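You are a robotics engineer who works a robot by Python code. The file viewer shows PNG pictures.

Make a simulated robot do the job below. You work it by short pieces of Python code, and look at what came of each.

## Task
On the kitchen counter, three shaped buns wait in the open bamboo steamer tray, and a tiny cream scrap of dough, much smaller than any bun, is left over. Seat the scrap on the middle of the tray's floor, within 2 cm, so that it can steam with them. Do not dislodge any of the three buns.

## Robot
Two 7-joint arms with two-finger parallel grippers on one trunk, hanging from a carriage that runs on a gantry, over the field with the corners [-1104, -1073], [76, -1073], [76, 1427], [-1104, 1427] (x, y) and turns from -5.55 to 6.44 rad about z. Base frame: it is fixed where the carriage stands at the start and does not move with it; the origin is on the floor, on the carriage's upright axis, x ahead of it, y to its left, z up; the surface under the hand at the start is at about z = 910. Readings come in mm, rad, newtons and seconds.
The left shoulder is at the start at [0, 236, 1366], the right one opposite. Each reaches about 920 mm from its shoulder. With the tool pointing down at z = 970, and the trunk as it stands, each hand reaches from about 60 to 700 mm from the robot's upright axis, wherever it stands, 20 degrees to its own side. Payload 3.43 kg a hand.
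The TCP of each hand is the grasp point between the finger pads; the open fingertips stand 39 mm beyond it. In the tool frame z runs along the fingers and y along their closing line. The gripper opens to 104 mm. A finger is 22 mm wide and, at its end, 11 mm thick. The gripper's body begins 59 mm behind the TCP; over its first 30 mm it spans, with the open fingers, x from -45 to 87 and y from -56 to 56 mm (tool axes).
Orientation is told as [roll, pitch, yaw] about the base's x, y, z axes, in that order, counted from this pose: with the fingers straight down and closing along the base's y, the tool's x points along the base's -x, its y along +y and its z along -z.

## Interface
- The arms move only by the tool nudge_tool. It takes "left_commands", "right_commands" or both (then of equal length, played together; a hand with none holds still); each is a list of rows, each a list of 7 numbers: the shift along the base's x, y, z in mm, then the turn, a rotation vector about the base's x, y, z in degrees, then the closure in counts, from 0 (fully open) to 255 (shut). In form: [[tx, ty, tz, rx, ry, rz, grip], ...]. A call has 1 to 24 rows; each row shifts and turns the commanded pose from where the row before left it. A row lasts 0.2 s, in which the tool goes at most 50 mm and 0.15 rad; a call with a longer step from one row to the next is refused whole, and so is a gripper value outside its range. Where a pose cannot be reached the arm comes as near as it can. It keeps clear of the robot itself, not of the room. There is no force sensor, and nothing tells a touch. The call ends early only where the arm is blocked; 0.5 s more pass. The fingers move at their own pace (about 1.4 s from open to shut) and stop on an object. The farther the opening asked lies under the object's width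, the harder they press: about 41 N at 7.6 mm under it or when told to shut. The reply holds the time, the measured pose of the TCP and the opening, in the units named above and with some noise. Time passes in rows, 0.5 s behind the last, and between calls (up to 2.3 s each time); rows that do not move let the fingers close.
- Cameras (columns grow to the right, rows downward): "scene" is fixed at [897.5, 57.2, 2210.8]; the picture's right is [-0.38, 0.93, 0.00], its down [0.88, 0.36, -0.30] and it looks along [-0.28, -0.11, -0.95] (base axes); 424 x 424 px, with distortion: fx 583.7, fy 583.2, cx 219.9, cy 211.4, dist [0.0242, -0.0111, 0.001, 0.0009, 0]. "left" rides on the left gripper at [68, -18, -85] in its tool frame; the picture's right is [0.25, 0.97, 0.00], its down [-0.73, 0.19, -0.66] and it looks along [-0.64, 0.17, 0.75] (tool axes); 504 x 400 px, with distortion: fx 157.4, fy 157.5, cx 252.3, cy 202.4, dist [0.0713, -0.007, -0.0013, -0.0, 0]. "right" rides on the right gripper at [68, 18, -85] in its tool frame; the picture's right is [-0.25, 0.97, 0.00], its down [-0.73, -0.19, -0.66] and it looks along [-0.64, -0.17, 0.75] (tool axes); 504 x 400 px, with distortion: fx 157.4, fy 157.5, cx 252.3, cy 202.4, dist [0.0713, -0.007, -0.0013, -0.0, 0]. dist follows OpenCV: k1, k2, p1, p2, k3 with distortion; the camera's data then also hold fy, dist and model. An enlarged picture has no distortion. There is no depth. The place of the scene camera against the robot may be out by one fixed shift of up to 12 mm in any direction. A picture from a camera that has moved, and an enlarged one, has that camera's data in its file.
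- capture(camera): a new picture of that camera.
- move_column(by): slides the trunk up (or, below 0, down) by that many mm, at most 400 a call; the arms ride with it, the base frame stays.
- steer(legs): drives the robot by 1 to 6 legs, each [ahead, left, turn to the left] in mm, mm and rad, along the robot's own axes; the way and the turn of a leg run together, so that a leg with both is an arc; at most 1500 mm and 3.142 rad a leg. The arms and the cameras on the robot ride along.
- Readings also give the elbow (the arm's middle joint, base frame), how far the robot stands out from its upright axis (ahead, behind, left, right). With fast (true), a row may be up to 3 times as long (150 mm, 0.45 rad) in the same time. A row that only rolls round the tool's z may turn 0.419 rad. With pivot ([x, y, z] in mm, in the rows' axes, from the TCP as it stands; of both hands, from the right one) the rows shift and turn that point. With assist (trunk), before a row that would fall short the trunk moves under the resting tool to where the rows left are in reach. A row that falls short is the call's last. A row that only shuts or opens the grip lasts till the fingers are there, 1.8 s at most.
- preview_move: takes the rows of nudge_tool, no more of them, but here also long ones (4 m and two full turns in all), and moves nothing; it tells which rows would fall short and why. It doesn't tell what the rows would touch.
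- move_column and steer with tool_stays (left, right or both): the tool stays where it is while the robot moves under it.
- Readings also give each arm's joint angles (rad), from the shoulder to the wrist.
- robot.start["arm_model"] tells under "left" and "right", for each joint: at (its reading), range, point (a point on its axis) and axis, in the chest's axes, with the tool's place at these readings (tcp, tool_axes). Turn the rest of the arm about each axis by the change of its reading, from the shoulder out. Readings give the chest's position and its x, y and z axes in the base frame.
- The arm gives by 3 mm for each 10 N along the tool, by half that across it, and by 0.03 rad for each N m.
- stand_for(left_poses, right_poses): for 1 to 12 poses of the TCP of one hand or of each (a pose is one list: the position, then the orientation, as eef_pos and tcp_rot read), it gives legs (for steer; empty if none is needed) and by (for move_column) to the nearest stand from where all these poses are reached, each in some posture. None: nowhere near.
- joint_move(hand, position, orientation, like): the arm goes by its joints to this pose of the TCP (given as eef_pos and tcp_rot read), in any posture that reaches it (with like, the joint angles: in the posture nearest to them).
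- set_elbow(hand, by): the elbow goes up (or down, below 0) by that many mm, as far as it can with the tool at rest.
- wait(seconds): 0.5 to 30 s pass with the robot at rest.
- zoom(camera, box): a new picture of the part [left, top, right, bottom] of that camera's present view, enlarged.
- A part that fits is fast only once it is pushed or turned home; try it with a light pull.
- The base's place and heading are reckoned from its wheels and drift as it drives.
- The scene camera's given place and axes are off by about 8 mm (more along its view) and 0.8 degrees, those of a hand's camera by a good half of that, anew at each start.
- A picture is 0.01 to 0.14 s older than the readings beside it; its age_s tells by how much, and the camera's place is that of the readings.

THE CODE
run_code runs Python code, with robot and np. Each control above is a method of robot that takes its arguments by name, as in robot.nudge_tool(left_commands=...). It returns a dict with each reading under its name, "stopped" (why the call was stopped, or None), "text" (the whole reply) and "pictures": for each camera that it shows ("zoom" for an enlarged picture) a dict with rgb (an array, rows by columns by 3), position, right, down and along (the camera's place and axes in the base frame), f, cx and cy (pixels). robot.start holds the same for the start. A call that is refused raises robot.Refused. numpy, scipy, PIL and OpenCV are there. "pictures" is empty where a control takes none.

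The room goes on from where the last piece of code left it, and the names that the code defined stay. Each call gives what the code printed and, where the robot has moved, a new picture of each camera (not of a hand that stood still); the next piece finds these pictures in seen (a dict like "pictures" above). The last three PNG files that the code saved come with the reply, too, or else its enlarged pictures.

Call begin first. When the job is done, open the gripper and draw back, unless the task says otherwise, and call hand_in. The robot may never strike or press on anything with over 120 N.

Request:
begin()

```text
The code runs in /workdir/runs/start0.
time_s: 0.0
left_eef_pos: [643.8, 239.3, 1321.7]
left_tcp_rot: [-0.001, 0.0, 0.001]
left_finger_gap: 103.9
left_joint angles: [0.003, 1.199, 0.677, 0.185, 1.847, 2.861, 1.843]
left_elbow: [293.4, 236.1, 1391.3]
right_eef_pos: [590.4, -230.0, 1274.5]
right_tcp_rot: [0.0, -0.001, 0.001]
right_finger_gap: 104.3
right_joint angles: [-0.01, 0.731, 1.262, 0.066, 1.847, 2.861, 1.857]
right_elbow: [244.1, -233.1, 1345.6]
trunk travel left (down, up): [-379.0, 261.0]
robot x, y, heading: [-1.0, -0.6, 0.001]
stands out: [701.0, 94.0, 307.0, 307.0]
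chest position: [1.4, 0.2, 1366.0]
chest axes: [[1.0, 0.0, 0.0], [0.0, 1.0, 0.0], [0.0, 0.0, 1.0]]
at 0 s; pictures: scene, right, left
```

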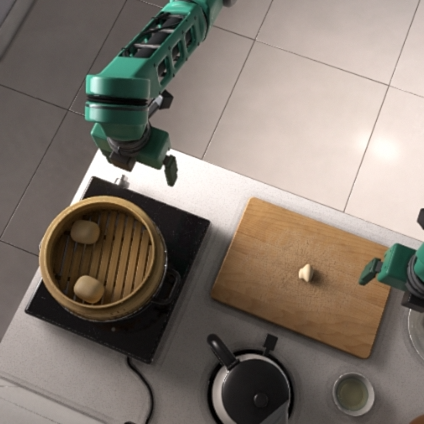

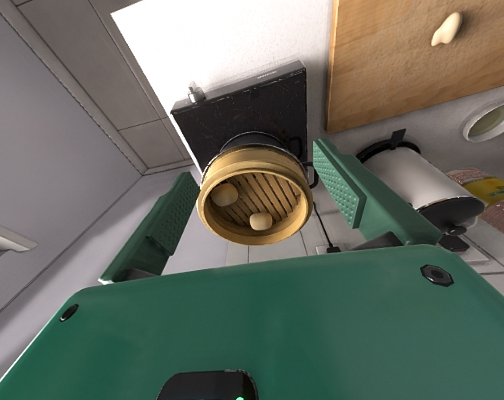

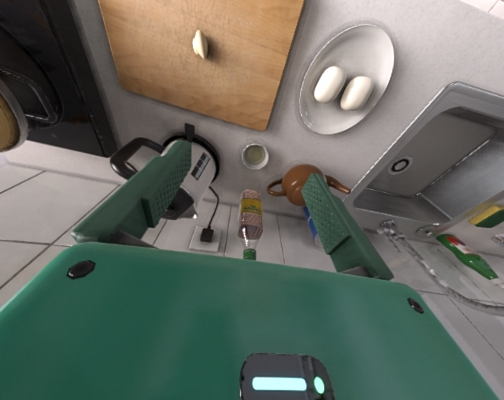

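```python
print(robot.start.keys())
for k,v in robot.start['pictures'].items():
    print(k,{a:(b if a!='rgb' else b.shape) for a,b in v.items()})
from PIL import Image
z1=robot.zoom(camera='scene',box=[20,170,200,350])
z2=robot.zoom(camera='scene',box=[270,235,345,310])
z3=robot.zoom(camera='right',box=[180,120,330,260])
print(z1['text'])
print({a:(b if a!='rgb' else b.shape) for a,b in z1['pictures']['zoom'].items()})
print(robot.start['arm_model'])
```

```text
dict_keys(['stopped', 'text', 'time_s', 'left_eef_pos', 'left_tcp_rot', 'left_finger_gap', 'left_joint angles', 'left_elbow', 'right_eef_pos', 'right_tcp_rot', 'right_finger_gap', 'right_joint angles', 'right_elbow', 'trunk travel left (down, up)', 'robot x, y, heading', 'stands out', 'chest position', 'chest axes', 'pictures', 'arm_model'])
scene {'position': array([ 897.5,   57.2, 2210.8]), 'right': array([-0.3776,  0.926 ,  0.    ]), 'down': array([ 0.8839,  0.3605, -0.2978]), 'along': array([-0.2758, -0.1125, -0.9546]), 'f': 583.7, 'cx': 219.9, 'cy': 211.4, 'fy': 583.2, 'dist': array([ 0.0242, -0.0111,  0.001 ,  0.0009,  0.    ]), 'model': 'radial', 'age_s': 0.06, 'rgb': (424, 424, 3)}
right {'position': array([ 522.4, -212.5, 1361.5]), 'right': array([ 2.528e-01,  9.675e-01, -6.000e-04]), 'down': array([ 0.7302, -0.1904,  0.6562]), 'along': array([ 0.6349, -0.1664, -0.7546]), 'f': 157.4, 'cx': 252.3, 'cy': 202.4, 'fy': 157.5, 'dist': array([ 0.0713, -0.007 , -0.0013, -0.    ,  0.    ]), 'model': 'radial', 'age_s': 0.055, 'rgb': (400, 504, 3)}
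left {'position': array([ 576.4,  221.7, 1405.5]), 'right': array([-2.531e-01,  9.674e-01,  8.000e-04]), 'down': array([0.73  , 0.1904, 0.6564]), 'along': array([ 0.635 ,  0.1667, -0.7544]), 'f': 157.4, 'cx': 252.3, 'cy': 202.4, 'fy': 157.5, 'dist': array([ 0.0713, -0.007 , -0.0013, -0.    ,  0.    ]), 'model': 'radial', 'age_s': 0.042, 'rgb': (400, 504, 3)}
2.36 times; it has an f, cx and cy of its own
{'position': array([ 897.5,   57.2, 2210.8]), 'right': array([-0.3776,  0.926 ,  0.    ]), 'down': array([ 0.8839,  0.3605, -0.2978]), 'along': array([-0.2758, -0.1125, -0.9546]), 'f': 1376.1, 'cx': 470.6, 'cy': 97.5, 'age_s': 0.06, 'rgb': (424, 424, 3)}
{'left': {'at': [0.00401, 1.19834, 0.67736, 0.18448, 1.84691, 2.8599, 1.84272], 'range': [[-1.8675, 1.8675], [-1.15192, 2.16421], [-0.45379, 1.65806], [0.03491, 2.56563], [-2.86234, 2.86234], [-2.86234, 2.86234], [-3.00197, 3.00197]], 'point': [[0.0, 235.9, 102.8], [0.0, 235.9, 0.0], [150.6, 236.5, -58.8], [293.6, 237.1, 25.5], [417.6, 237.6, 49.1], [643.6, 238.5, 169.4], [643.6, 238.5, 99.4]], 'axis': [[0.0, 0.0, 1.0], [0.0041, -1.0, 0.0], [0.0041, -1.0, 0.0], [0.0041, -1.0, 0.0], [-0.8826, -0.0036, -0.4701], [-0.8341, 0.2327, 0.5002], [0.0, 0.0, 1.0]], 'slides': [False, False, False, False, False, False, False], 'tcp': [643.6, 238.5, -45.1], 'tool_axes': [[-1.0, 0.0001, 0.0], [0.0001, 1.0, 0.0], [0.0, 0.0, -1.0]]}, 'right': {'at': [-0.0096, 0.73199, 1.26187, 0.06632, 1.84691, 2.8599, 1.85651], 'range': [[-1.8675, 1.8675], [-1.15192, 2.16421], [-0.45379, 1.65806], [0.03491, 2.56563], [-2.86234, 2.86234], [-2.86234, 2.86234], [-3.00197, 3.00197]], 'point': [[0.0, -235.9, 102.8], [0.0, -235.9, 0.0], [108.1, -234.9, -120.3], [240.1, -233.6, -19.6], [364.1, -232.4, 3.9], [590.1, -230.2, 124.3], [590.1, -230.2, 54.3]], 'axis':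 [[0.0, 0.0, -1.0], [0.0096, -1.0, 0.0], [0.0096, -1.0, 0.0], [0.0096, -1.0, 0.0], [0.8826, 0.0085, 0.4701], [0.8308, 0.2441, -0.5002], [0.0, -0.0001, -1.0]], 'slides': [False, False, False, False, False, False, False], 'tcp': [590.1, -230.2, -90.2], 'tool_axes': [[-1.0, 0.0, 0.0], [0.0, 1.0, -0.0001], [0.0, -0.0001, -1.0]]}}
at 0 s; pictures: 002_zoom.png, 003_zoom.png, 004_zoom.png
```

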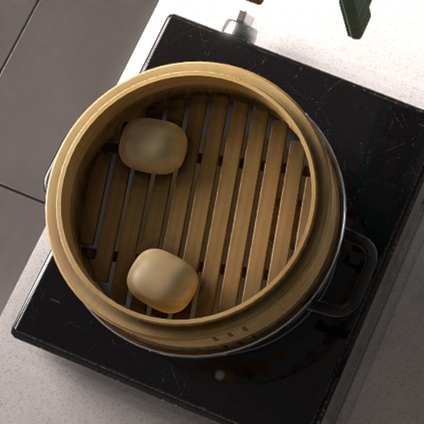

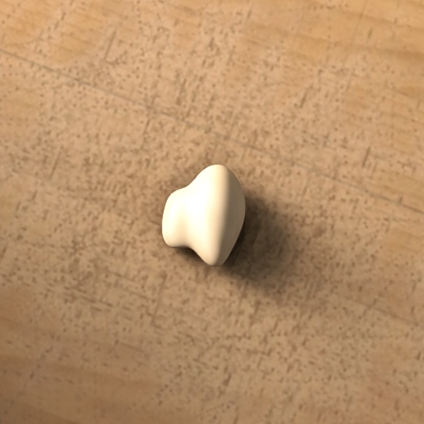

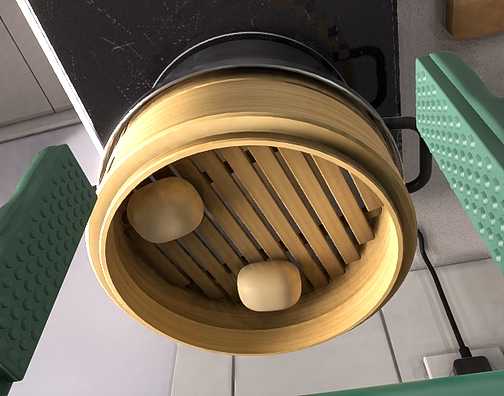

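```python
import cv2
def ray(p,u,v):
    f=p['f']; fy=p.get('fy',f)
    if 'dist' in p and p['dist'] is not None:
        K=np.array([[f,0,p['cx']],[0,fy,p['cy']],[0,0,1]])
        x,y=cv2.undistortPointsIter(np.array([[[u,v]]],float),K,np.array(p['dist'],float),None,None,(cv2.TERM_CRITERIA_COUNT|cv2.TERM_CRITERIA_EPS,100,1e-9))[0,0]
    else:
        x,y=(u-p['cx'])/f,(v-p['cy'])/fy
    d=x*np.array(p['right'])+y*np.array(p['down'])+np.array(p['along'])
    return np.array(p['position'],float),d/np.linalg.norm(d)
def onz(p,u,v,z):
    o,d=ray(p,u,v); return o+d*(z-o[2])/d[2]
def tri(rs):
    A=np.zeros((3,3));b=np.zeros(3)
    for o,d in rs:
        M=np.eye(3)-np.outer(d,d);A+=M;b+=M@o
    x=np.linalg.solve(A,b)
    return x,[float(np.linalg.norm(np.cross(x-o,d))) for o,d in rs]
def proj(p,X):
    X=np.atleast_2d(np.array(X,float))-np.array(p['position'])
    c=np.stack([X@np.array(p['right']),X@np.array(p['down']),X@np.array(p['along'])],1)
    f=p['f'];fy=p.get('fy',f)
    K=np.array([[f,0,p['cx']],[0,fy,p['cy']],[0,0,1]])
    d=np.array(p['dist'],float) if 'dist' in p else np.zeros(5)
    return cv2.projectPoints(c,np.zeros(3),np.zeros(3),K,d)[0][:,0]
S=robot.start['pictures']
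np.set_printoptions(precision=1,suppress=True)
print('scrap',tri([ray(S['scene'],306,272),ray(S['right'],447,29),ray(S['left'],200,44)]))
print('scrap',tri([ray(S['right'],447,29),ray(S['left'],200,44)]))
Z1=z1['pictures']['zoom'];Z3=z3['pictures']['zoom']
print('bunA',tri([ray(Z1,153,146),ray(Z3,165,209)]))
print('bunB',tri([ray(Z1,163,280),ray(Z3,268,286)]))
for uv in [(250,198),(211,296),(368,358)]:
    print(onz(S['scene'],*uv,925))
print(tri([ray(S['scene'],211,298),ray(S['right'],328,132),ray(S['left'],122,88)]))
print(tri([ray(S['scene'],368,358),ray(S['left'],266,130)]))
zl=robot.zoom(camera='left',box=[165,10,235,80])
zr=robot.zoom(camera='right',box=[412,0,482,70])
```

```text
scrap (array([585.4, 124. , 934.6]), [12.689463509939134, 4.236637032905167, 9.822307623876283])
scrap (array([584. , 115.2, 939.4]), [1.2239653887692012, 1.223965388769139])
bunA (array([ 713.1, -316.4, 1088.8]), [8.767775257844857, 8.767775257844816])
bunB (array([ 814.3, -258.7, 1090.6]), [9.44091248873723, 9.44091248873726])
[469.4 -41.9 925. ]
[714.6 -38.7 925. ]
[710.1 321.7 925. ]
(array([712. , -51.5, 923. ]), [15.578101049806794, 6.967368064785854, 11.221906228823004])
(array([708.6, 309.4, 922.6]), [12.564963543588622, 12.564963543588531])
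at 0 s; pictures: 005_zoom.png, 006_zoom.png
```

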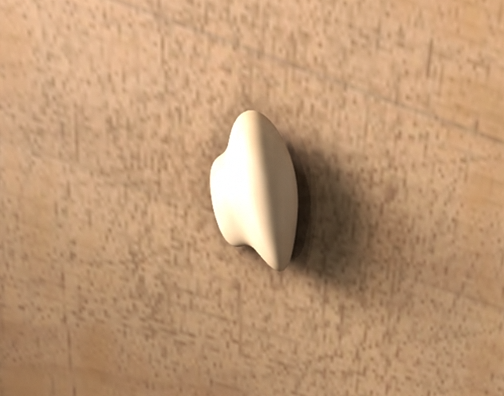

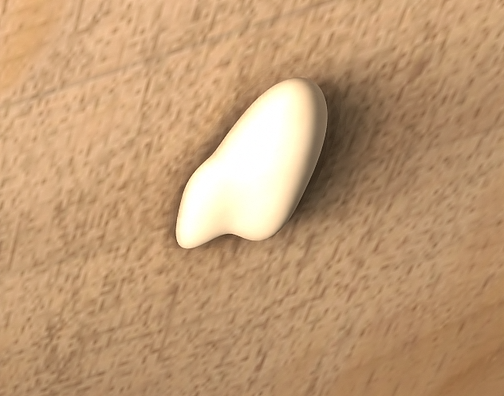

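```python
r=robot.preview_move(right_commands=[[0,0,50,0,0,0,0],[100,-20,0,0,0,0,0],[50,0,0,0,0,0,0],[50,0,0,0,0,0,0]])
print(r['text'])
print(robot.stand_for(right_poses=[[585,115,940,0,0,0],[585,115,1250,0,0,0],[760,-270,1250,0,0,0],[760,-270,1090,0,0,0]])['text'])
print(robot.stand_for(left_poses=[[585,115,940,0,0,0],[585,115,1250,0,0,0],[760,-270,1250,0,0,0],[760,-270,1090,0,0,0]])['text'])
```

```text
right hand would fall short: row 1, 2, 3, 4 (row 1: joint 4, 6 at its end (1 is at the shoulder); short by 41.0 mm and 0.0 rad; no clear posture reaches the last pose from here; with assist the robot looks for a place from which the rows are in reach)
legs: [[72.8, -74.9, 0.0], [0.0, 0.0, 0.524]]
by: 0.0
legs: [[72.8, -224.9, 0.0], [0.0, 0.0, -1.047]]
by: 200.0
at 0 s; pictures: scene
```

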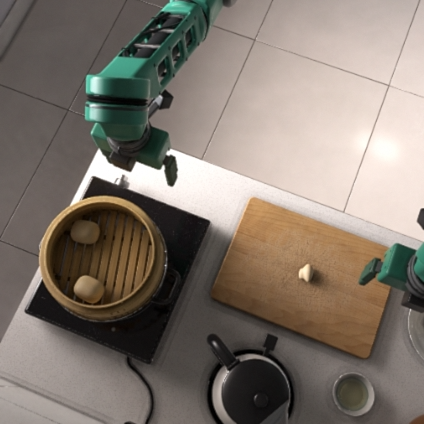

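```python
r=robot.move_column(by=100); print(r['text'])
r=robot.steer(legs=[[70,0,0]]); print(r['text'])
print(robot.preview_move(right_commands=[[50,-20,-30,0,0,0,0],[50,-20,0,0,0,0,0],[50,0,0,0,0,0,0]])['text'])
```

```text
time_s: 1.8
left_eef_pos: [643.0, 237.9, 1419.9]
left_tcp_rot: [-0.001, 0.0, 0.001]
left_finger_gap: 103.9
left_joint angles: [0.003, 1.22, 0.668, 0.171, 1.843, 2.864, 1.838]
left_elbow: [293.2, 236.6, 1491.7]
right_eef_pos: [590.0, -230.0, 1374.6]
right_tcp_rot: [0.0, -0.001, 0.001]
right_finger_gap: 104.3
right_joint angles: [-0.01, 0.752, 1.267, 0.042, 1.848, 2.857, 1.859]
right_elbow: [239.9, -233.3, 1444.8]
trunk travel left (down, up): [-479.0, 161.0]
robot x, y, heading: [-1.0, -0.6, 0.001]
stands out: [701.0, 94.0, 307.0, 307.0]
chest position: [-0.9, 1.0, 1460.9]
chest axes: [[1.0, 0.0, 0.0001], [0.0, 1.0, 0.0], [-0.0001, 0.0, 1.0]]
time_s: 3.0
left_eef_pos: [713.1, 238.4, 1421.8]
left_tcp_rot: [-0.001, 0.0, 0.001]
left_finger_gap: 103.9
left_joint angles: [0.003, 1.218, 0.675, 0.166, 1.852, 2.855, 1.847]
left_elbow: [360.7, 236.6, 1492.5]
right_eef_pos: [660.7, -231.1, 1375.7]
right_tcp_rot: [0.0, -0.001, 0.001]
right_finger_gap: 104.3
right_joint angles: [-0.01, 0.752, 1.265, 0.042, 1.85, 2.855, 1.861]
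right_elbow: [311.4, -232.8, 1444.5]
trunk travel left (down, up): [-474.0, 166.0]
robot x, y, heading: [71.2, -5.0, 0.001]
stands out: [701.0, 94.0, 307.0, 307.0]
chest position: [71.0, 0.3, 1461.1]
chest axes: [[1.0, 0.0, 0.0001], [0.0, 1.0, 0.0], [-0.0001, 0.0, 1.0]]
right hand would fall short: row 3 (row 3: the arm is stretched; short by 39.0 mm and 0.0 rad; no clear posture reaches the last pose from here; it does with the tool turned by [0.0, -0.524, 0.0] rad about the base axes; with assist the robot looks for a place from which the rows are in reach)
at 3 s; pictures: scene, right, left
```

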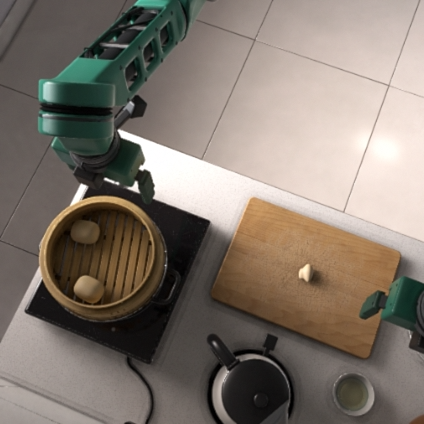

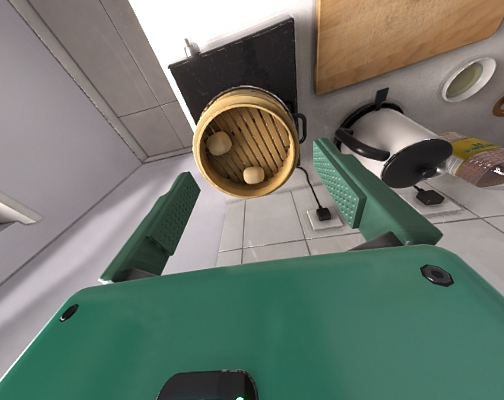

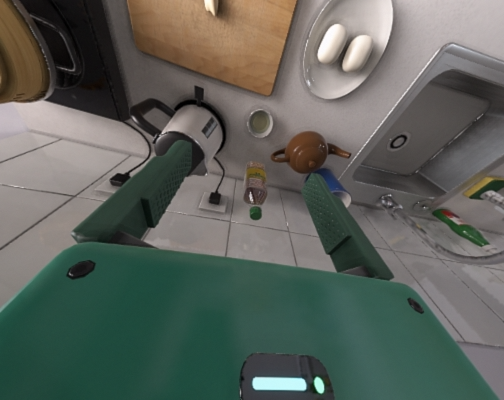

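```python
P1=dict(seen)
P1z=robot.zoom(camera='right',box=[180,80,320,210])['pictures']['zoom']
r=robot.nudge_tool(right_commands=[[33,-20,-10,0,0,0,0],[33,-20,-10,0,0,0,0],[33,-20,-10,0,0,0,0]]); print(r['text'])
P2z=robot.zoom(camera='right',box=[190,30,350,170])['pictures']['zoom']
```

```text
time_s: 4.3
left_eef_pos: [713.2, 238.4, 1421.5]
left_tcp_rot: [-0.001, 0.0, 0.001]
left_finger_gap: 103.9
left_joint angles: [0.003, 1.203, 0.681, 0.175, 1.854, 2.854, 1.848]
left_elbow: [360.7, 236.6, 1492.5]
right_eef_pos: [759.3, -288.5, 1343.3]
right_tcp_rot: [0.0, 0.003, 0.001]
right_finger_gap: 104.3
right_joint angles: [0.077, 1.436, 0.131, 0.311, 2.225, 2.409, 2.149]
right_elbow: [392.3, -261.2, 1480.4]
right joints allow a turn about the tool's z of: [0.873, -5.236]
trunk travel left (down, up): [-474.0, 166.0]
robot x, y, heading: [71.5, -5.0, 0.001]
stands out: [753.0, 94.0, 307.0, 355.0]
chest position: [69.7, 0.4, 1463.5]
chest axes: [[1.0, 0.0, -0.0001], [0.0, 1.0, 0.0001], [0.0001, -0.0001, 1.0]]
at 4 s; pictures: scene, right, 015_zoom.png, 017_zoom.png
```

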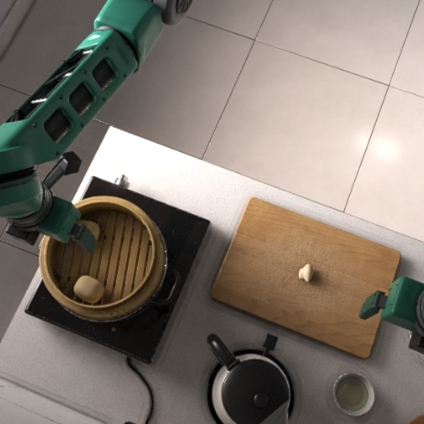

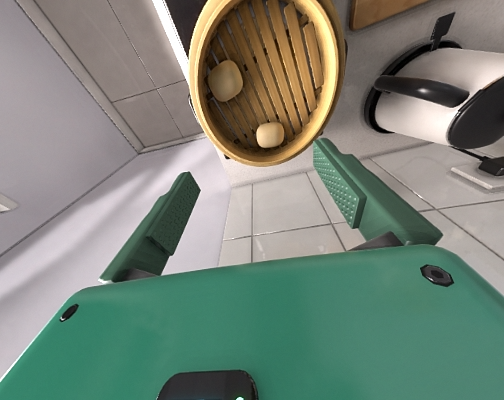

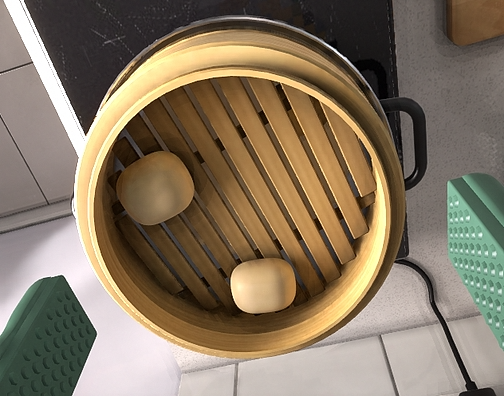

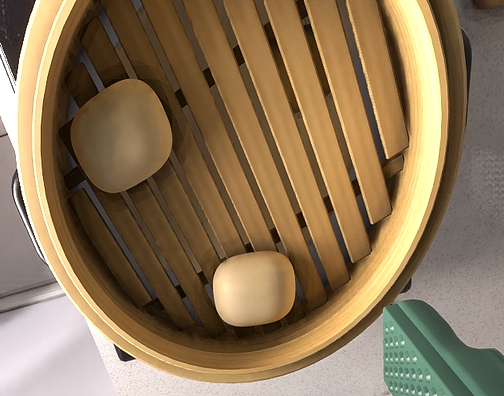

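```python
P2=dict(seen)
print(robot.preview_move(right_commands=[[-10,5,0,0,7,0,0]]*3)['text'])
P2zb=robot.zoom(camera='right',box=[180,0,360,170])['pictures']['zoom']
```

```text
right hand would fall short: row 1, 2, 3 (row 1: the arm is stretched; short by 4.0 mm and 0.052 rad; no clear posture reaches the last pose from here; it does with the tool turned by [0.0, -0.524, 0.0] rad about the base axes; with assist the robot looks for a place from which the rows are in reach)
at 4 s; pictures: scene, 020_zoom.png
```

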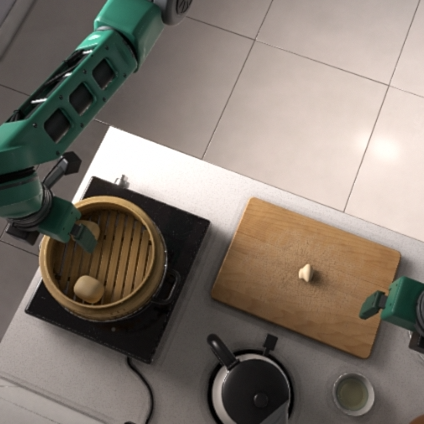

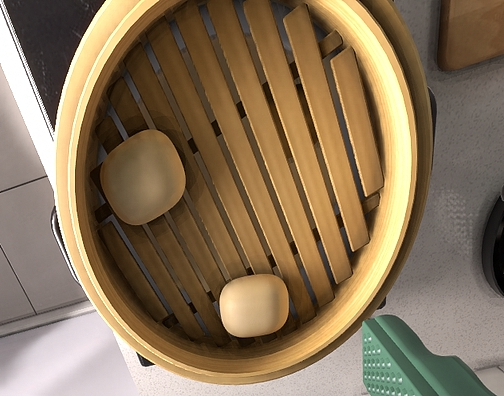

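```python
a=robot.zoom(camera='left',box=[280,0,420,120])
b=robot.zoom(camera='scene',box=[190,170,424,424])
c=robot.zoom(camera='scene',box=[0,110,250,424])
Image.fromarray(S['left']['rgb']).resize((1008,800),Image.LANCZOS).save('l0.png')
Image.fromarray(a['pictures']['zoom']['rgb']).save('plate.png')
Image.fromarray(np.hstack([cv2.resize(x['pictures']['zoom']['rgb'],(600,640)) for x in (c,b)])).save('sc.png')
```

```text
at 4 s; pictures: l0.png, plate.png, sc.png
```

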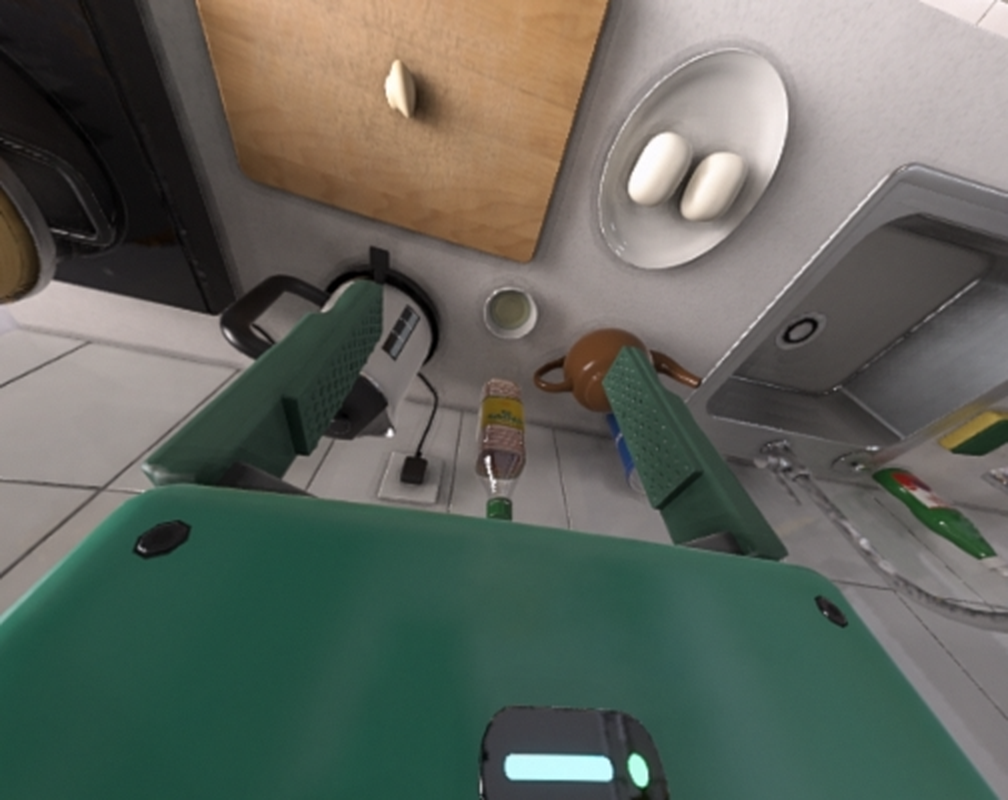

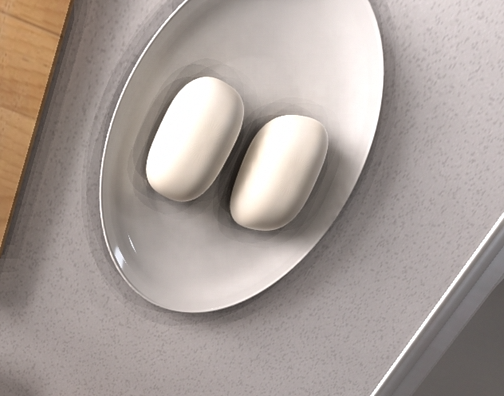

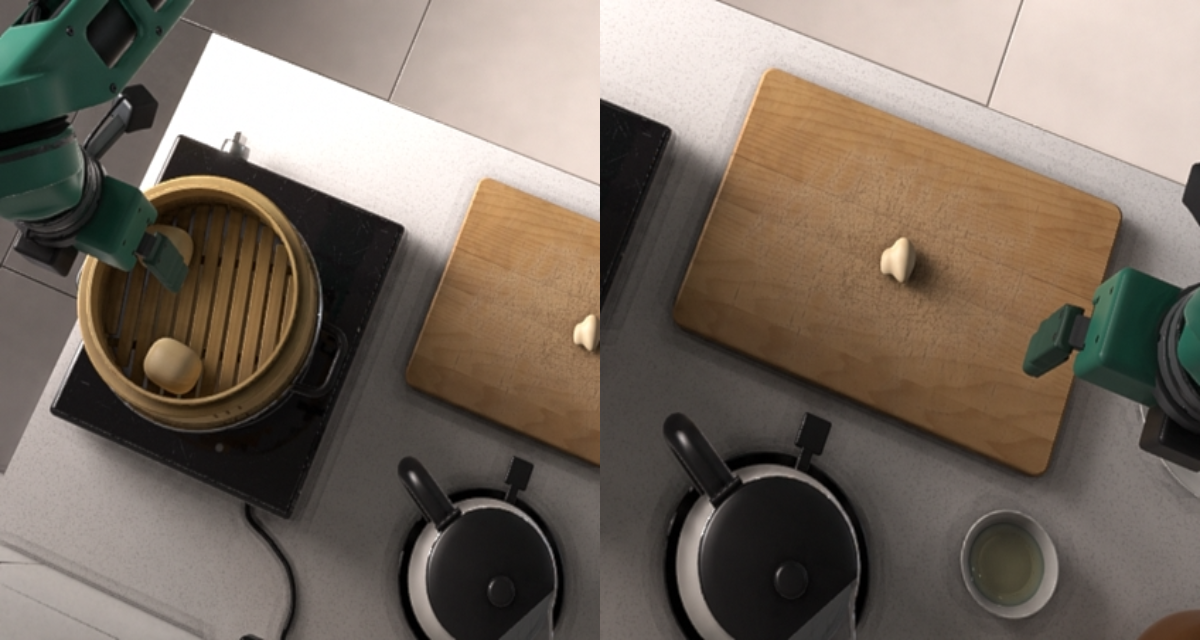

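```python
def ortho(p,cx,cy,z,half=130,res=0.5):
    n=int(2*half/res)
    a=(np.arange(n)-n/2)*res
    # image: up = +x, right = -y
    X,Y=np.meshgrid(cx-a,cy-a,indexing='ij')
    pts=np.stack([X.ravel(),Y.ravel(),np.full(X.size,z)],1)
    uv=proj(p,pts).reshape(n,n,2).astype(np.float32)
    return cv2.remap(np.ascontiguousarray(p['rgb']),uv[...,0],uv[...,1],cv2.INTER_LINEAR)
def ncc(a,b,m):
    a=cv2.cvtColor(a,cv2.COLOR_RGB2GRAY).astype(float);b=cv2.cvtColor(b,cv2.COLOR_RGB2GRAY).astype(float)
    a=a-cv2.GaussianBlur(a,(0,0),6);b=b-cv2.GaussianBlur(b,(0,0),6)
    a=a[m];b=b[m];return (a*b).sum()/np.sqrt((a*a).sum()*(b*b).sum())
n=260;a=(np.arange(n)-n/2);m=(a[:,None]**2+(a[None,:]+15)**2)<45**2
for z in range(1040,1110,4):
    o=[ortho(p,755,-250,z,130,1) for p in (Z3,P1z,P2zb)]
    print(z,round(ncc(o[0],o[1],m),2),round(ncc(o[1],o[2],m),2),round(ncc(o[0],o[2],m),2))
print('A',tri([ray(Z3,165,209),ray(P1z,155,188),ray(P2zb,143,177)]))
print('B',tri([ray(Z3,268,286),ray(P1z,263,286),ray(P2zb,254,305)]))
Image.fromarray(np.vstack([np.hstack([ortho(p,755,-250,1076) for p in (Z3,P1z)]),np.hstack([ortho(p,755,-250,1076) for p in (P2zb,Z1)])])).save('o.png')
```

```text
1040 -0.26 -0.15 0.15
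1044 -0.29 -0.15 -0.06
1048 -0.31 -0.16 -0.28
1052 -0.29 -0.17 -0.26
1056 -0.23 -0.18 -0.17
1060 -0.15 -0.19 -0.17
1064 -0.04 -0.23 -0.18
1068 0.08 -0.35 -0.2
1072 0.19 -0.25 -0.22
1076 0.29 -0.04 -0.3
1080 0.39 0.15 -0.23
1084 0.53 0.35 0.13
1088 0.74 0.8 0.49
1092 0.91 0.8 0.89
1096 0.89 0.4 0.34
1100 0.69 0.21 0.0
1104 0.47 -0.01 -0.32
1108 0.32 -0.26 -0.22
A (array([ 704.6, -319.2, 1103.9]), [0.9782351909631839, 1.5125306959215947, 0.7258665306661807])
B (array([ 801.5, -264.1, 1106.3]), [1.3739739652764154, 1.8726282161169172, 0.9081454555604719])
at 4 s; pictures: o.png
```

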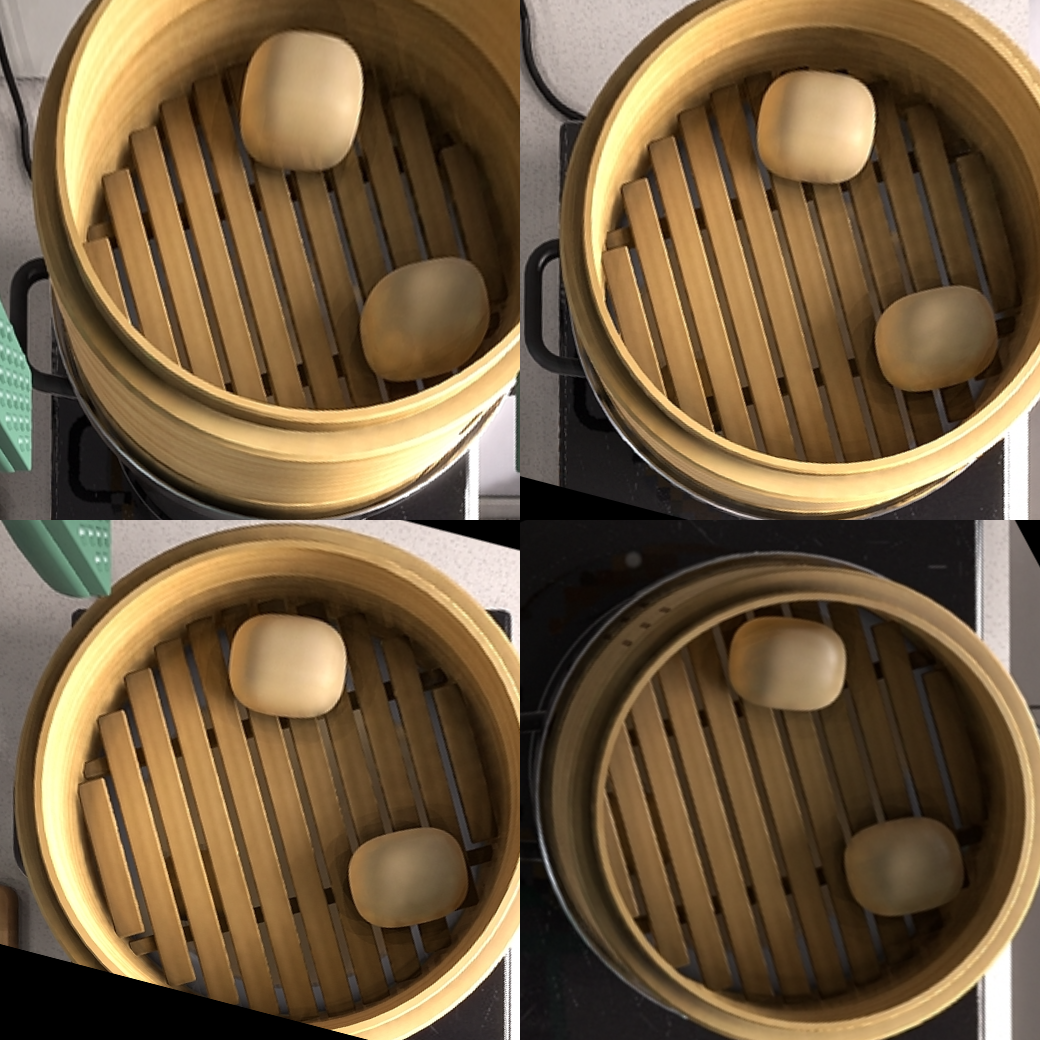

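```python
from scipy.optimize import least_squares
def circ(c,r,z,n=200):
    t=np.linspace(0,2*np.pi,n);return np.stack([c[0]+r*np.cos(t),c[1]+r*np.sin(t),np.full(n,z)],1)
Image.fromarray(np.hstack([ortho(p,735,-265,1092,130,0.4) for p in (P1z,P2zb)])).save('o.png')
Image.fromarray(np.hstack([ortho(p,735,-265,1138,140,0.5) for p in (Z3,P1z,P2zb)])).save('o2.png')
```

```text
at 4 s; pictures: o.png, o2.png
```

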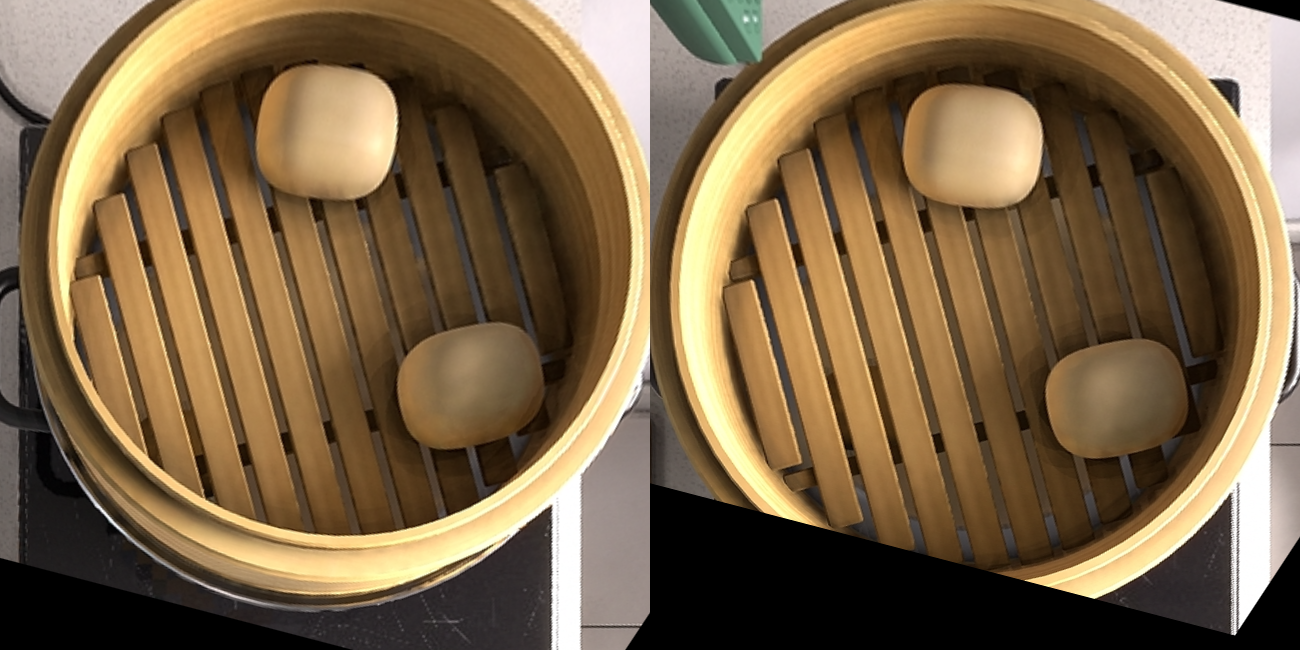

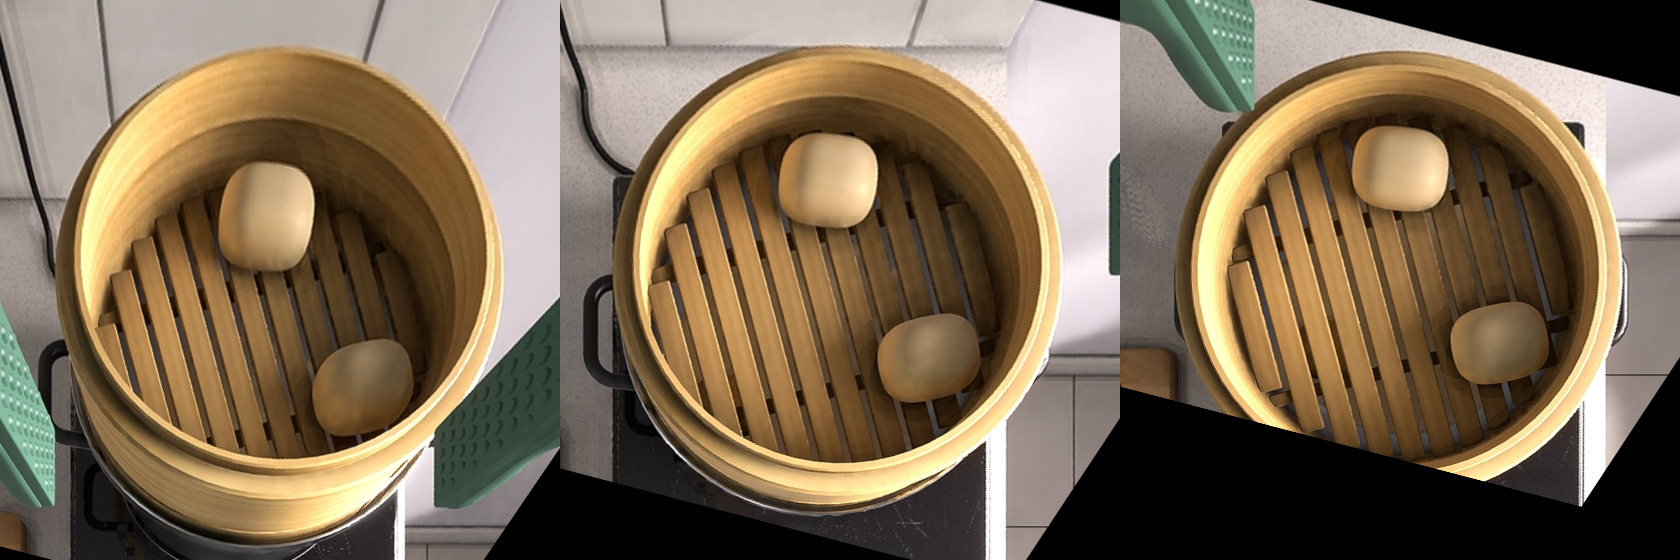

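```python
TC=np.array([737.4,-264.3,1092.])
from scipy.spatial.transform import Rotation as Rot
def rows(d,rot=(0,0,0),g=0,step=35,rstep=6):
    d=np.array(d,float);rot=np.array(rot,float)
    n=max(1,int(np.ceil(np.linalg.norm(d)/step)),int(np.ceil(np.linalg.norm(rot)/rstep)))
    return [[*map(float,d/n),*map(float,rot/n),g] for _ in range(n)]
def show(r,h='right'):
    print(r['stopped'],r['time_s'],h,r[h+'_eef_pos'],r[h+'_tcp_rot'],r[h+'_finger_gap'],r[h+'_joint angles'],r[h+'_elbow'],r['chest position'])
print(robot.preview_move(left_commands=rows([-160,200,-90]))['text'])
print(robot.preview_move(right_commands=rows([-230,150,-30])+rows([0,250,-130]))['text'])
```

```text
left hand would fall short: row 3, 8 (row 3: joint 4, 6 at its end (1 is at the shoulder); short by 23.0 mm and 0.017 rad; the last pose is in reach with the trunk moved by 50.0 mm; with assist the robot looks for a place from which the rows are in reach)
right hand would fall short: row 6, 7, 8 (row 6: joint 3, 6 at its end (1 is at the shoulder); short by 15.0 mm and 0.0 rad; another posture of the arm reaches the last pose; with assist the robot looks for a place from which the rows are in reach)
at 4 s; pictures: scene
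```

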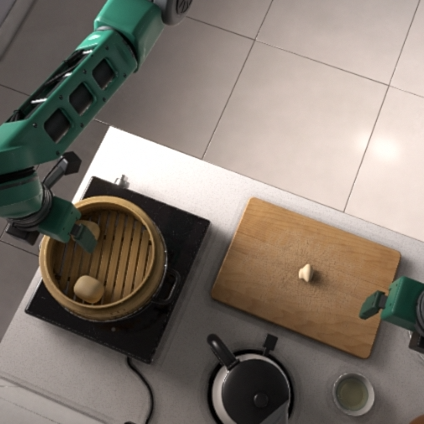

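```python
print(robot.preview_move(left_commands=rows([-30,200,-30],rot=(0,0,18))+rows([-60,50,-90]))['text'])
print(robot.preview_move(right_commands=rows([-100,200,-60],rot=(0,0,15))+rows([-110,200,-130],rot=(0,0,0)))['text'])
```

```text
every row is in reach
every row is in reach
at 4 s; pictures: scene
```

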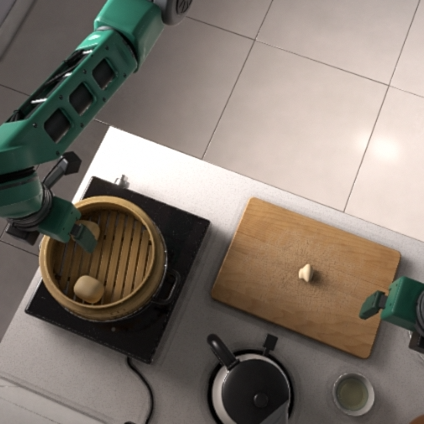

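```python
r=robot.nudge_tool(left_commands=rows([-30,200,-30],rot=(0,0,18))+rows([-30,25,-45])); show(r,'left')
r=robot.nudge_tool(right_commands=rows([-100,200,-60],rot=(0,0,15))+rows([-110,200,-130])); show(r)
def zoom_at(cam,X,half=35,pic=None):
    p=pic or robot.capture(camera=cam)['pictures'][cam]
    u,v=proj(p,X)[0]
    H,W=p['rgb'].shape[:2]
    hx=half*W/H
    l=int(np.clip(u-hx,0,W-2*hx));t=int(np.clip(v-half,0,H-2*half))
    return robot.zoom(camera=cam,box=[l,t,int(l+2*hx),int(t+2*half)])['pictures']['zoom']
SC=np.array([584,115,938.])
V1=zoom_at('right',SC)
```

```text
None 6.3 left [654.3, 465.0, 1345.3] [-0.001, -0.001, 0.312] 103.9 [0.375, 0.852, 0.895, 0.29, 1.93, 2.773, 1.868] [326.0, 335.9, 1422.9] [70.7, 0.4, 1464.9]
None 9.8 right [548.0, 109.4, 1156.4] [-0.004, -0.004, 0.266] 104.3 [-0.628, 0.377, 0.707, 0.805, 2.215, 2.416, 2.583] [246.9, -105.0, 1287.9] [70.2, -0.9, 1481.6]
at 10 s; pictures: scene, right, left, 034_zoom.png
```

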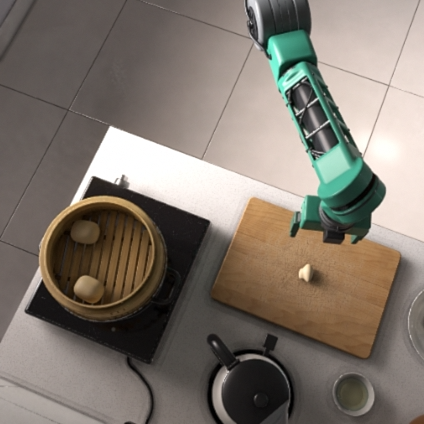

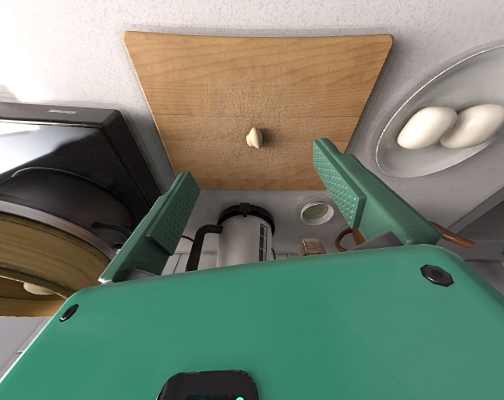

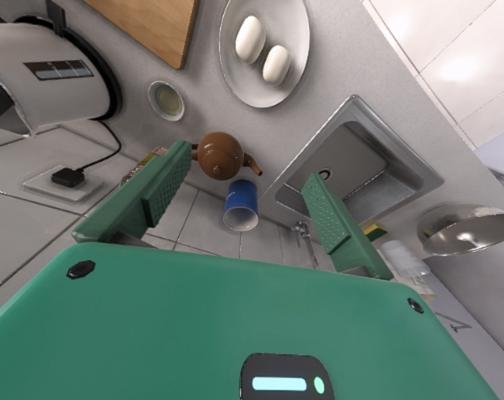

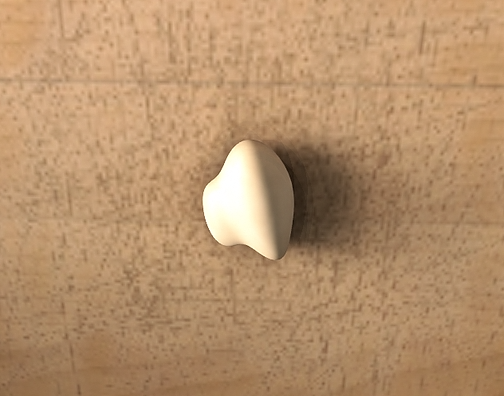

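```python
def R_of(r,h='right'): return Rot.from_euler('xyz',r[h+'_tcp_rot'])
cur={'p':np.array(r['right_eef_pos']),'R':R_of(r)}
def go(p,yaw=None,g=0,step=35,pitch=0,roll=0,extra=0,pre=True):
    global r
    Rt=cur['R'] if yaw is None else Rot.from_euler('xyz',[roll,pitch,yaw],degrees=True)
    rv=(Rt*cur['R'].inv()).as_rotvec(degrees=True)
    rw=rows(np.array(p)-cur['p'],rv,g,step)+[[0,0,0,0,0,0,g]]*extra
    if pre:
        t=robot.preview_move(right_commands=rw)['text']
        if 'every row' not in t:
            print('NOT MOVED',t);return False
    r=robot.nudge_tool(right_commands=rw)
    cur['p']=np.array(r['right_eef_pos']);cur['R']=R_of(r)
    show(r);return True
views=[V1]
for p,yaw in [((500,110,1040),15),((520,60,1030),40),((600,115,1050),15),((560,170,1030),-25)]:
    if go(p,yaw): views.append(zoom_at('right',SC,40))
Image.fromarray(np.vstack([np.hstack([v['rgb'] for v in views[1:3]]),np.hstack([v['rgb'] for v in views[3:5]])])).save('v.png')
```

```text
None 11.1 right [499.0, 110.9, 1039.1] [0.006, 0.0, 0.257] 104.3 [-0.677, 0.218, 0.55, 0.97, 2.395, 2.159, 2.81] [206.7, -128.0, 1226.1] [69.7, 0.1, 1474.2]
None 12.6 right [520.1, 58.5, 1029.8] [0.0, -0.002, 0.697] 104.3 [-0.578, 0.143, 0.602, 0.998, 2.382, 2.171, 2.262] [206.1, -149.8, 1219.5] [70.2, 0.9, 1469.8]
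None 14.2 right [602.1, 115.4, 1050.1] [-0.002, 0.006, 0.263] 104.3 [-0.585, 0.703, 0.283, 0.623, 2.492, 1.974, 2.815] [286.2, -91.9, 1288.4] [70.1, 0.8, 1469.8]
NOT MOVED right hand would fall short: row 3, 4, 5, 6, 7 (row 3: joint 7 at its end (1 is at the shoulder); short by 11.0 mm and 0.105 rad; another posture of the arm reaches the last pose; with assist the robot looks for a place from which the rows are in reach)
Traceback (most recent call last):
  File "code13", line 18, in <module>
    Image.fromarray(np.vstack([np.hstack([v['rgb'] for v in views[1:3]]),np.hstack([v['rgb'] for v in views[3:5]])])).save('v.png')
                    ~~~~~~~~~^^^^^^^^^^^^^^^^^^^^^^^^^^^^^^^^^^^^^^^^^^^^^^^^^^^^^^^^^^^^^^^^^^^^^^^^^^^^^^^^^^^^^^^
ValueError: all the input array dimensions except for the concatenation axis must match exactly, but along dimension 1, the array at index 0 has size 1008 and the array at index 1 has size 504
at 14 s; pictures: scene, right, 039_zoom.png, 043_zoom.png, 047_zoom.png
```

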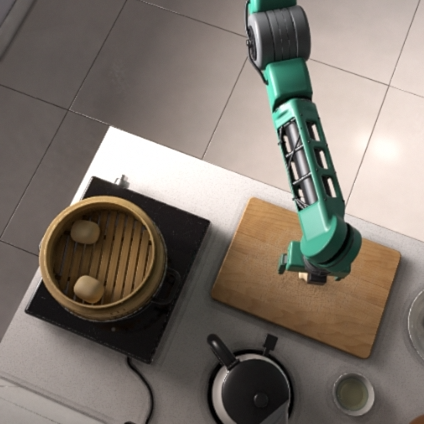

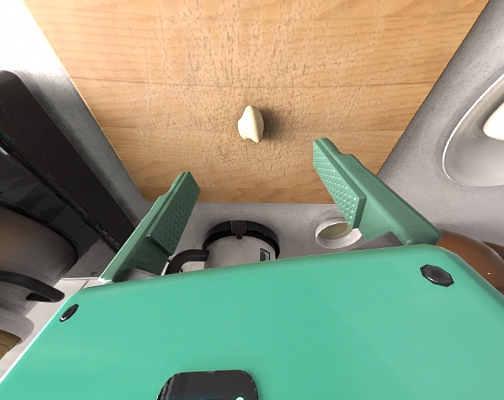

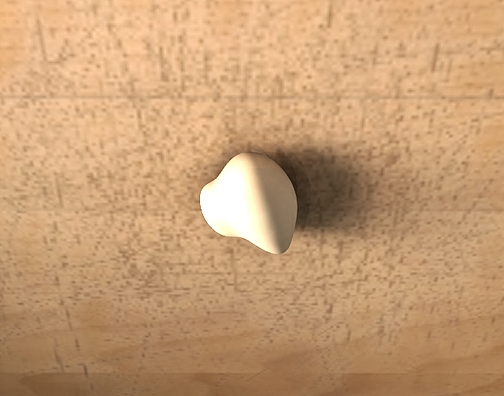

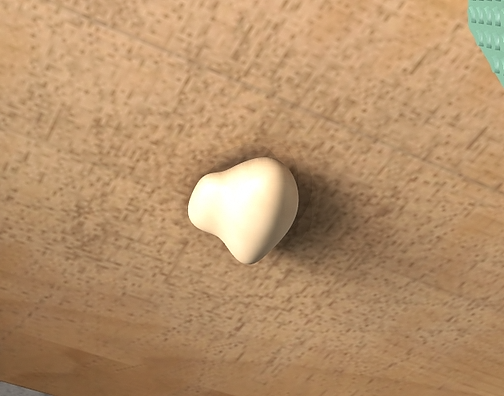

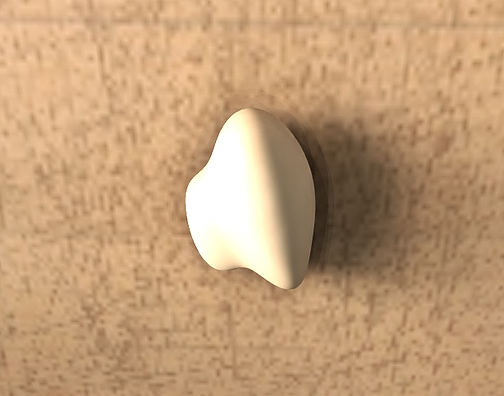

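```python
ZL=zl['pictures']['zoom'];ZR=zr['pictures']['zoom'];ZS=z2['pictures']['zoom']
def gray_hp(a):
    a=cv2.cvtColor(a,cv2.COLOR_RGB2GRAY).astype(np.float32);return cv2.GaussianBlur(a,(0,0),1)-cv2.GaussianBlur(a,(0,0),5)
n=200;a=(np.arange(n)-n/2)*.5;m=((a[:,None]**2+(a[None,:])**2)>30**2)&((a[:,None]**2+(a[None,:])**2)<48**2)
for z in range(914,938,2):
    o=[gray_hp(ortho(p,584,115,z,50,.5)) for p in views]
    out=[]
    for i,j in [(0,1),(0,3),(1,3),(2,3)]:
        s,resp=cv2.phaseCorrelate(o[i]*m,o[j]*m)
        out.append((round(s[0]*.5,1),round(s[1]*.5,1),round(resp,2)))
    print(z,out)
def sil(p,seed=None):
    im=p['rgb'];H,W=im.shape[:2]
    hsv=cv2.cvtColor(im,cv2.COLOR_RGB2HSV)
    u,v=proj(p,SC)[0]
    mask=np.full((H,W),cv2.GC_BGD,np.uint8)
    cv2.circle(mask,(int(u),int(v)),125,cv2.GC_PR_BGD,-1)
    mask[(mask==cv2.GC_PR_BGD)&(hsv[...,1]<85)&(hsv[...,2]>120)]=cv2.GC_PR_FGD
    mask[(mask==cv2.GC_PR_FGD)&(hsv[...,1]<60)&(hsv[...,2]>220)]=cv2.GC_FGD
    cv2.grabCut(np.ascontiguousarray(im),mask,None,np.zeros((1,65)),np.zeros((1,65)),4,cv2.GC_INIT_WITH_MASK)
    mm=((mask==1)|(mask==3)).astype(np.uint8)
    mm=cv2.morphologyEx(mm,cv2.MORPH_OPEN,np.ones((5,5)))
    cs,_=cv2.findContours(mm,cv2.RETR_EXTERNAL,cv2.CHAIN_APPROX_NONE)
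    c=max(cs,key=cv2.contourArea);out=np.zeros_like(mm);cv2.drawContours(out,[c],-1,1,-1)
    vis=im.copy();cv2.drawContours(vis,[c],-1,(255,0,0),1)
    return out,vis
allv=views+[ZR,ZL]
sils=[sil(p) for p in allv]
Image.fromarray(np.vstack([np.hstack([s[1][:396] for s in sils[:3]]),np.hstack([s[1][:396] for s in sils[3:]])])).save('v.png')
cs=[np.argwhere(s[0]).mean(0)[::-1] for s in sils]
print(tri([ray(p,*c) for p,c in zip(allv[:4],cs[:4])]))
print(tri([ray(p,*c) for p,c in zip(allv,cs)]))
```

```text
914 [(-3.2, 3.8, -0.0), (-0.2, 0.2, 0.37), (-0.5, 8.6, 0.33), (-42.4, -34.6, -0.02)]
916 [(-1.8, -3.2, 0.01), (-0.5, 0.3, 0.31), (-3.6, 6.0, -0.01), (5.5, 8.2, 0.27)]
918 [(0.4, -5.7, 0.25), (-0.6, 0.2, 0.36), (-0.7, 6.4, 0.47), (4.6, 7.3, 0.34)]
920 [(30.1, 48.7, 0.03), (-0.7, 0.1, 0.4), (-0.8, 5.3, 0.46), (3.8, 6.5, 0.37)]
922 [(0.1, -4.1, 0.66), (-0.9, -0.1, 0.42), (-0.8, 4.2, 0.51), (3.0, 5.6, 0.4)]
924 [(0.0, -3.2, 0.71), (-1.0, -0.2, 0.39), (-1.0, 3.2, 0.5), (1.7, 4.8, 0.46)]
926 [(0.0, -2.3, 0.78), (-0.9, -0.3, 0.72), (-1.1, 2.2, 0.56), (0.8, 3.8, 0.48)]
928 [(0.0, -1.4, 0.89), (-1.0, -0.4, 0.68), (-1.0, 1.0, 0.66), (0.0, 3.0, 0.53)]
930 [(0.0, -0.7, 0.92), (-1.2, -0.7, 0.65), (-1.1, 0.0, 0.71), (-0.8, 2.2, 0.53)]
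932 [(-0.0, 0.4, 1.01), (-1.4, -0.8, 0.65), (-1.4, -1.1, 0.69), (-1.7, 1.3, 0.61)]
934 [(0.0, 0.9, 0.52), (-1.4, -0.9, 0.66), (-1.4, -2.2, 0.64), (-2.5, 0.3, 0.58)]
936 [(-0.0, 2.1, 0.95), (-1.0, -1.0, 0.74), (-1.5, -3.3, 0.63), (-3.9, -0.5, 0.56)]
(array([585.2, 113.3, 938.3]), [0.8300452256195864, 0.4791471053278242, 1.7067562364718776, 1.0040181120489806])
(array([584.6, 113.2, 940.7]), [1.0205954451128574, 1.533485885281434, 1.6813390684458247, 1.0992254921226894, 2.20892771387454, 2.6927347980899934])
at 14 s; pictures: v.png
```

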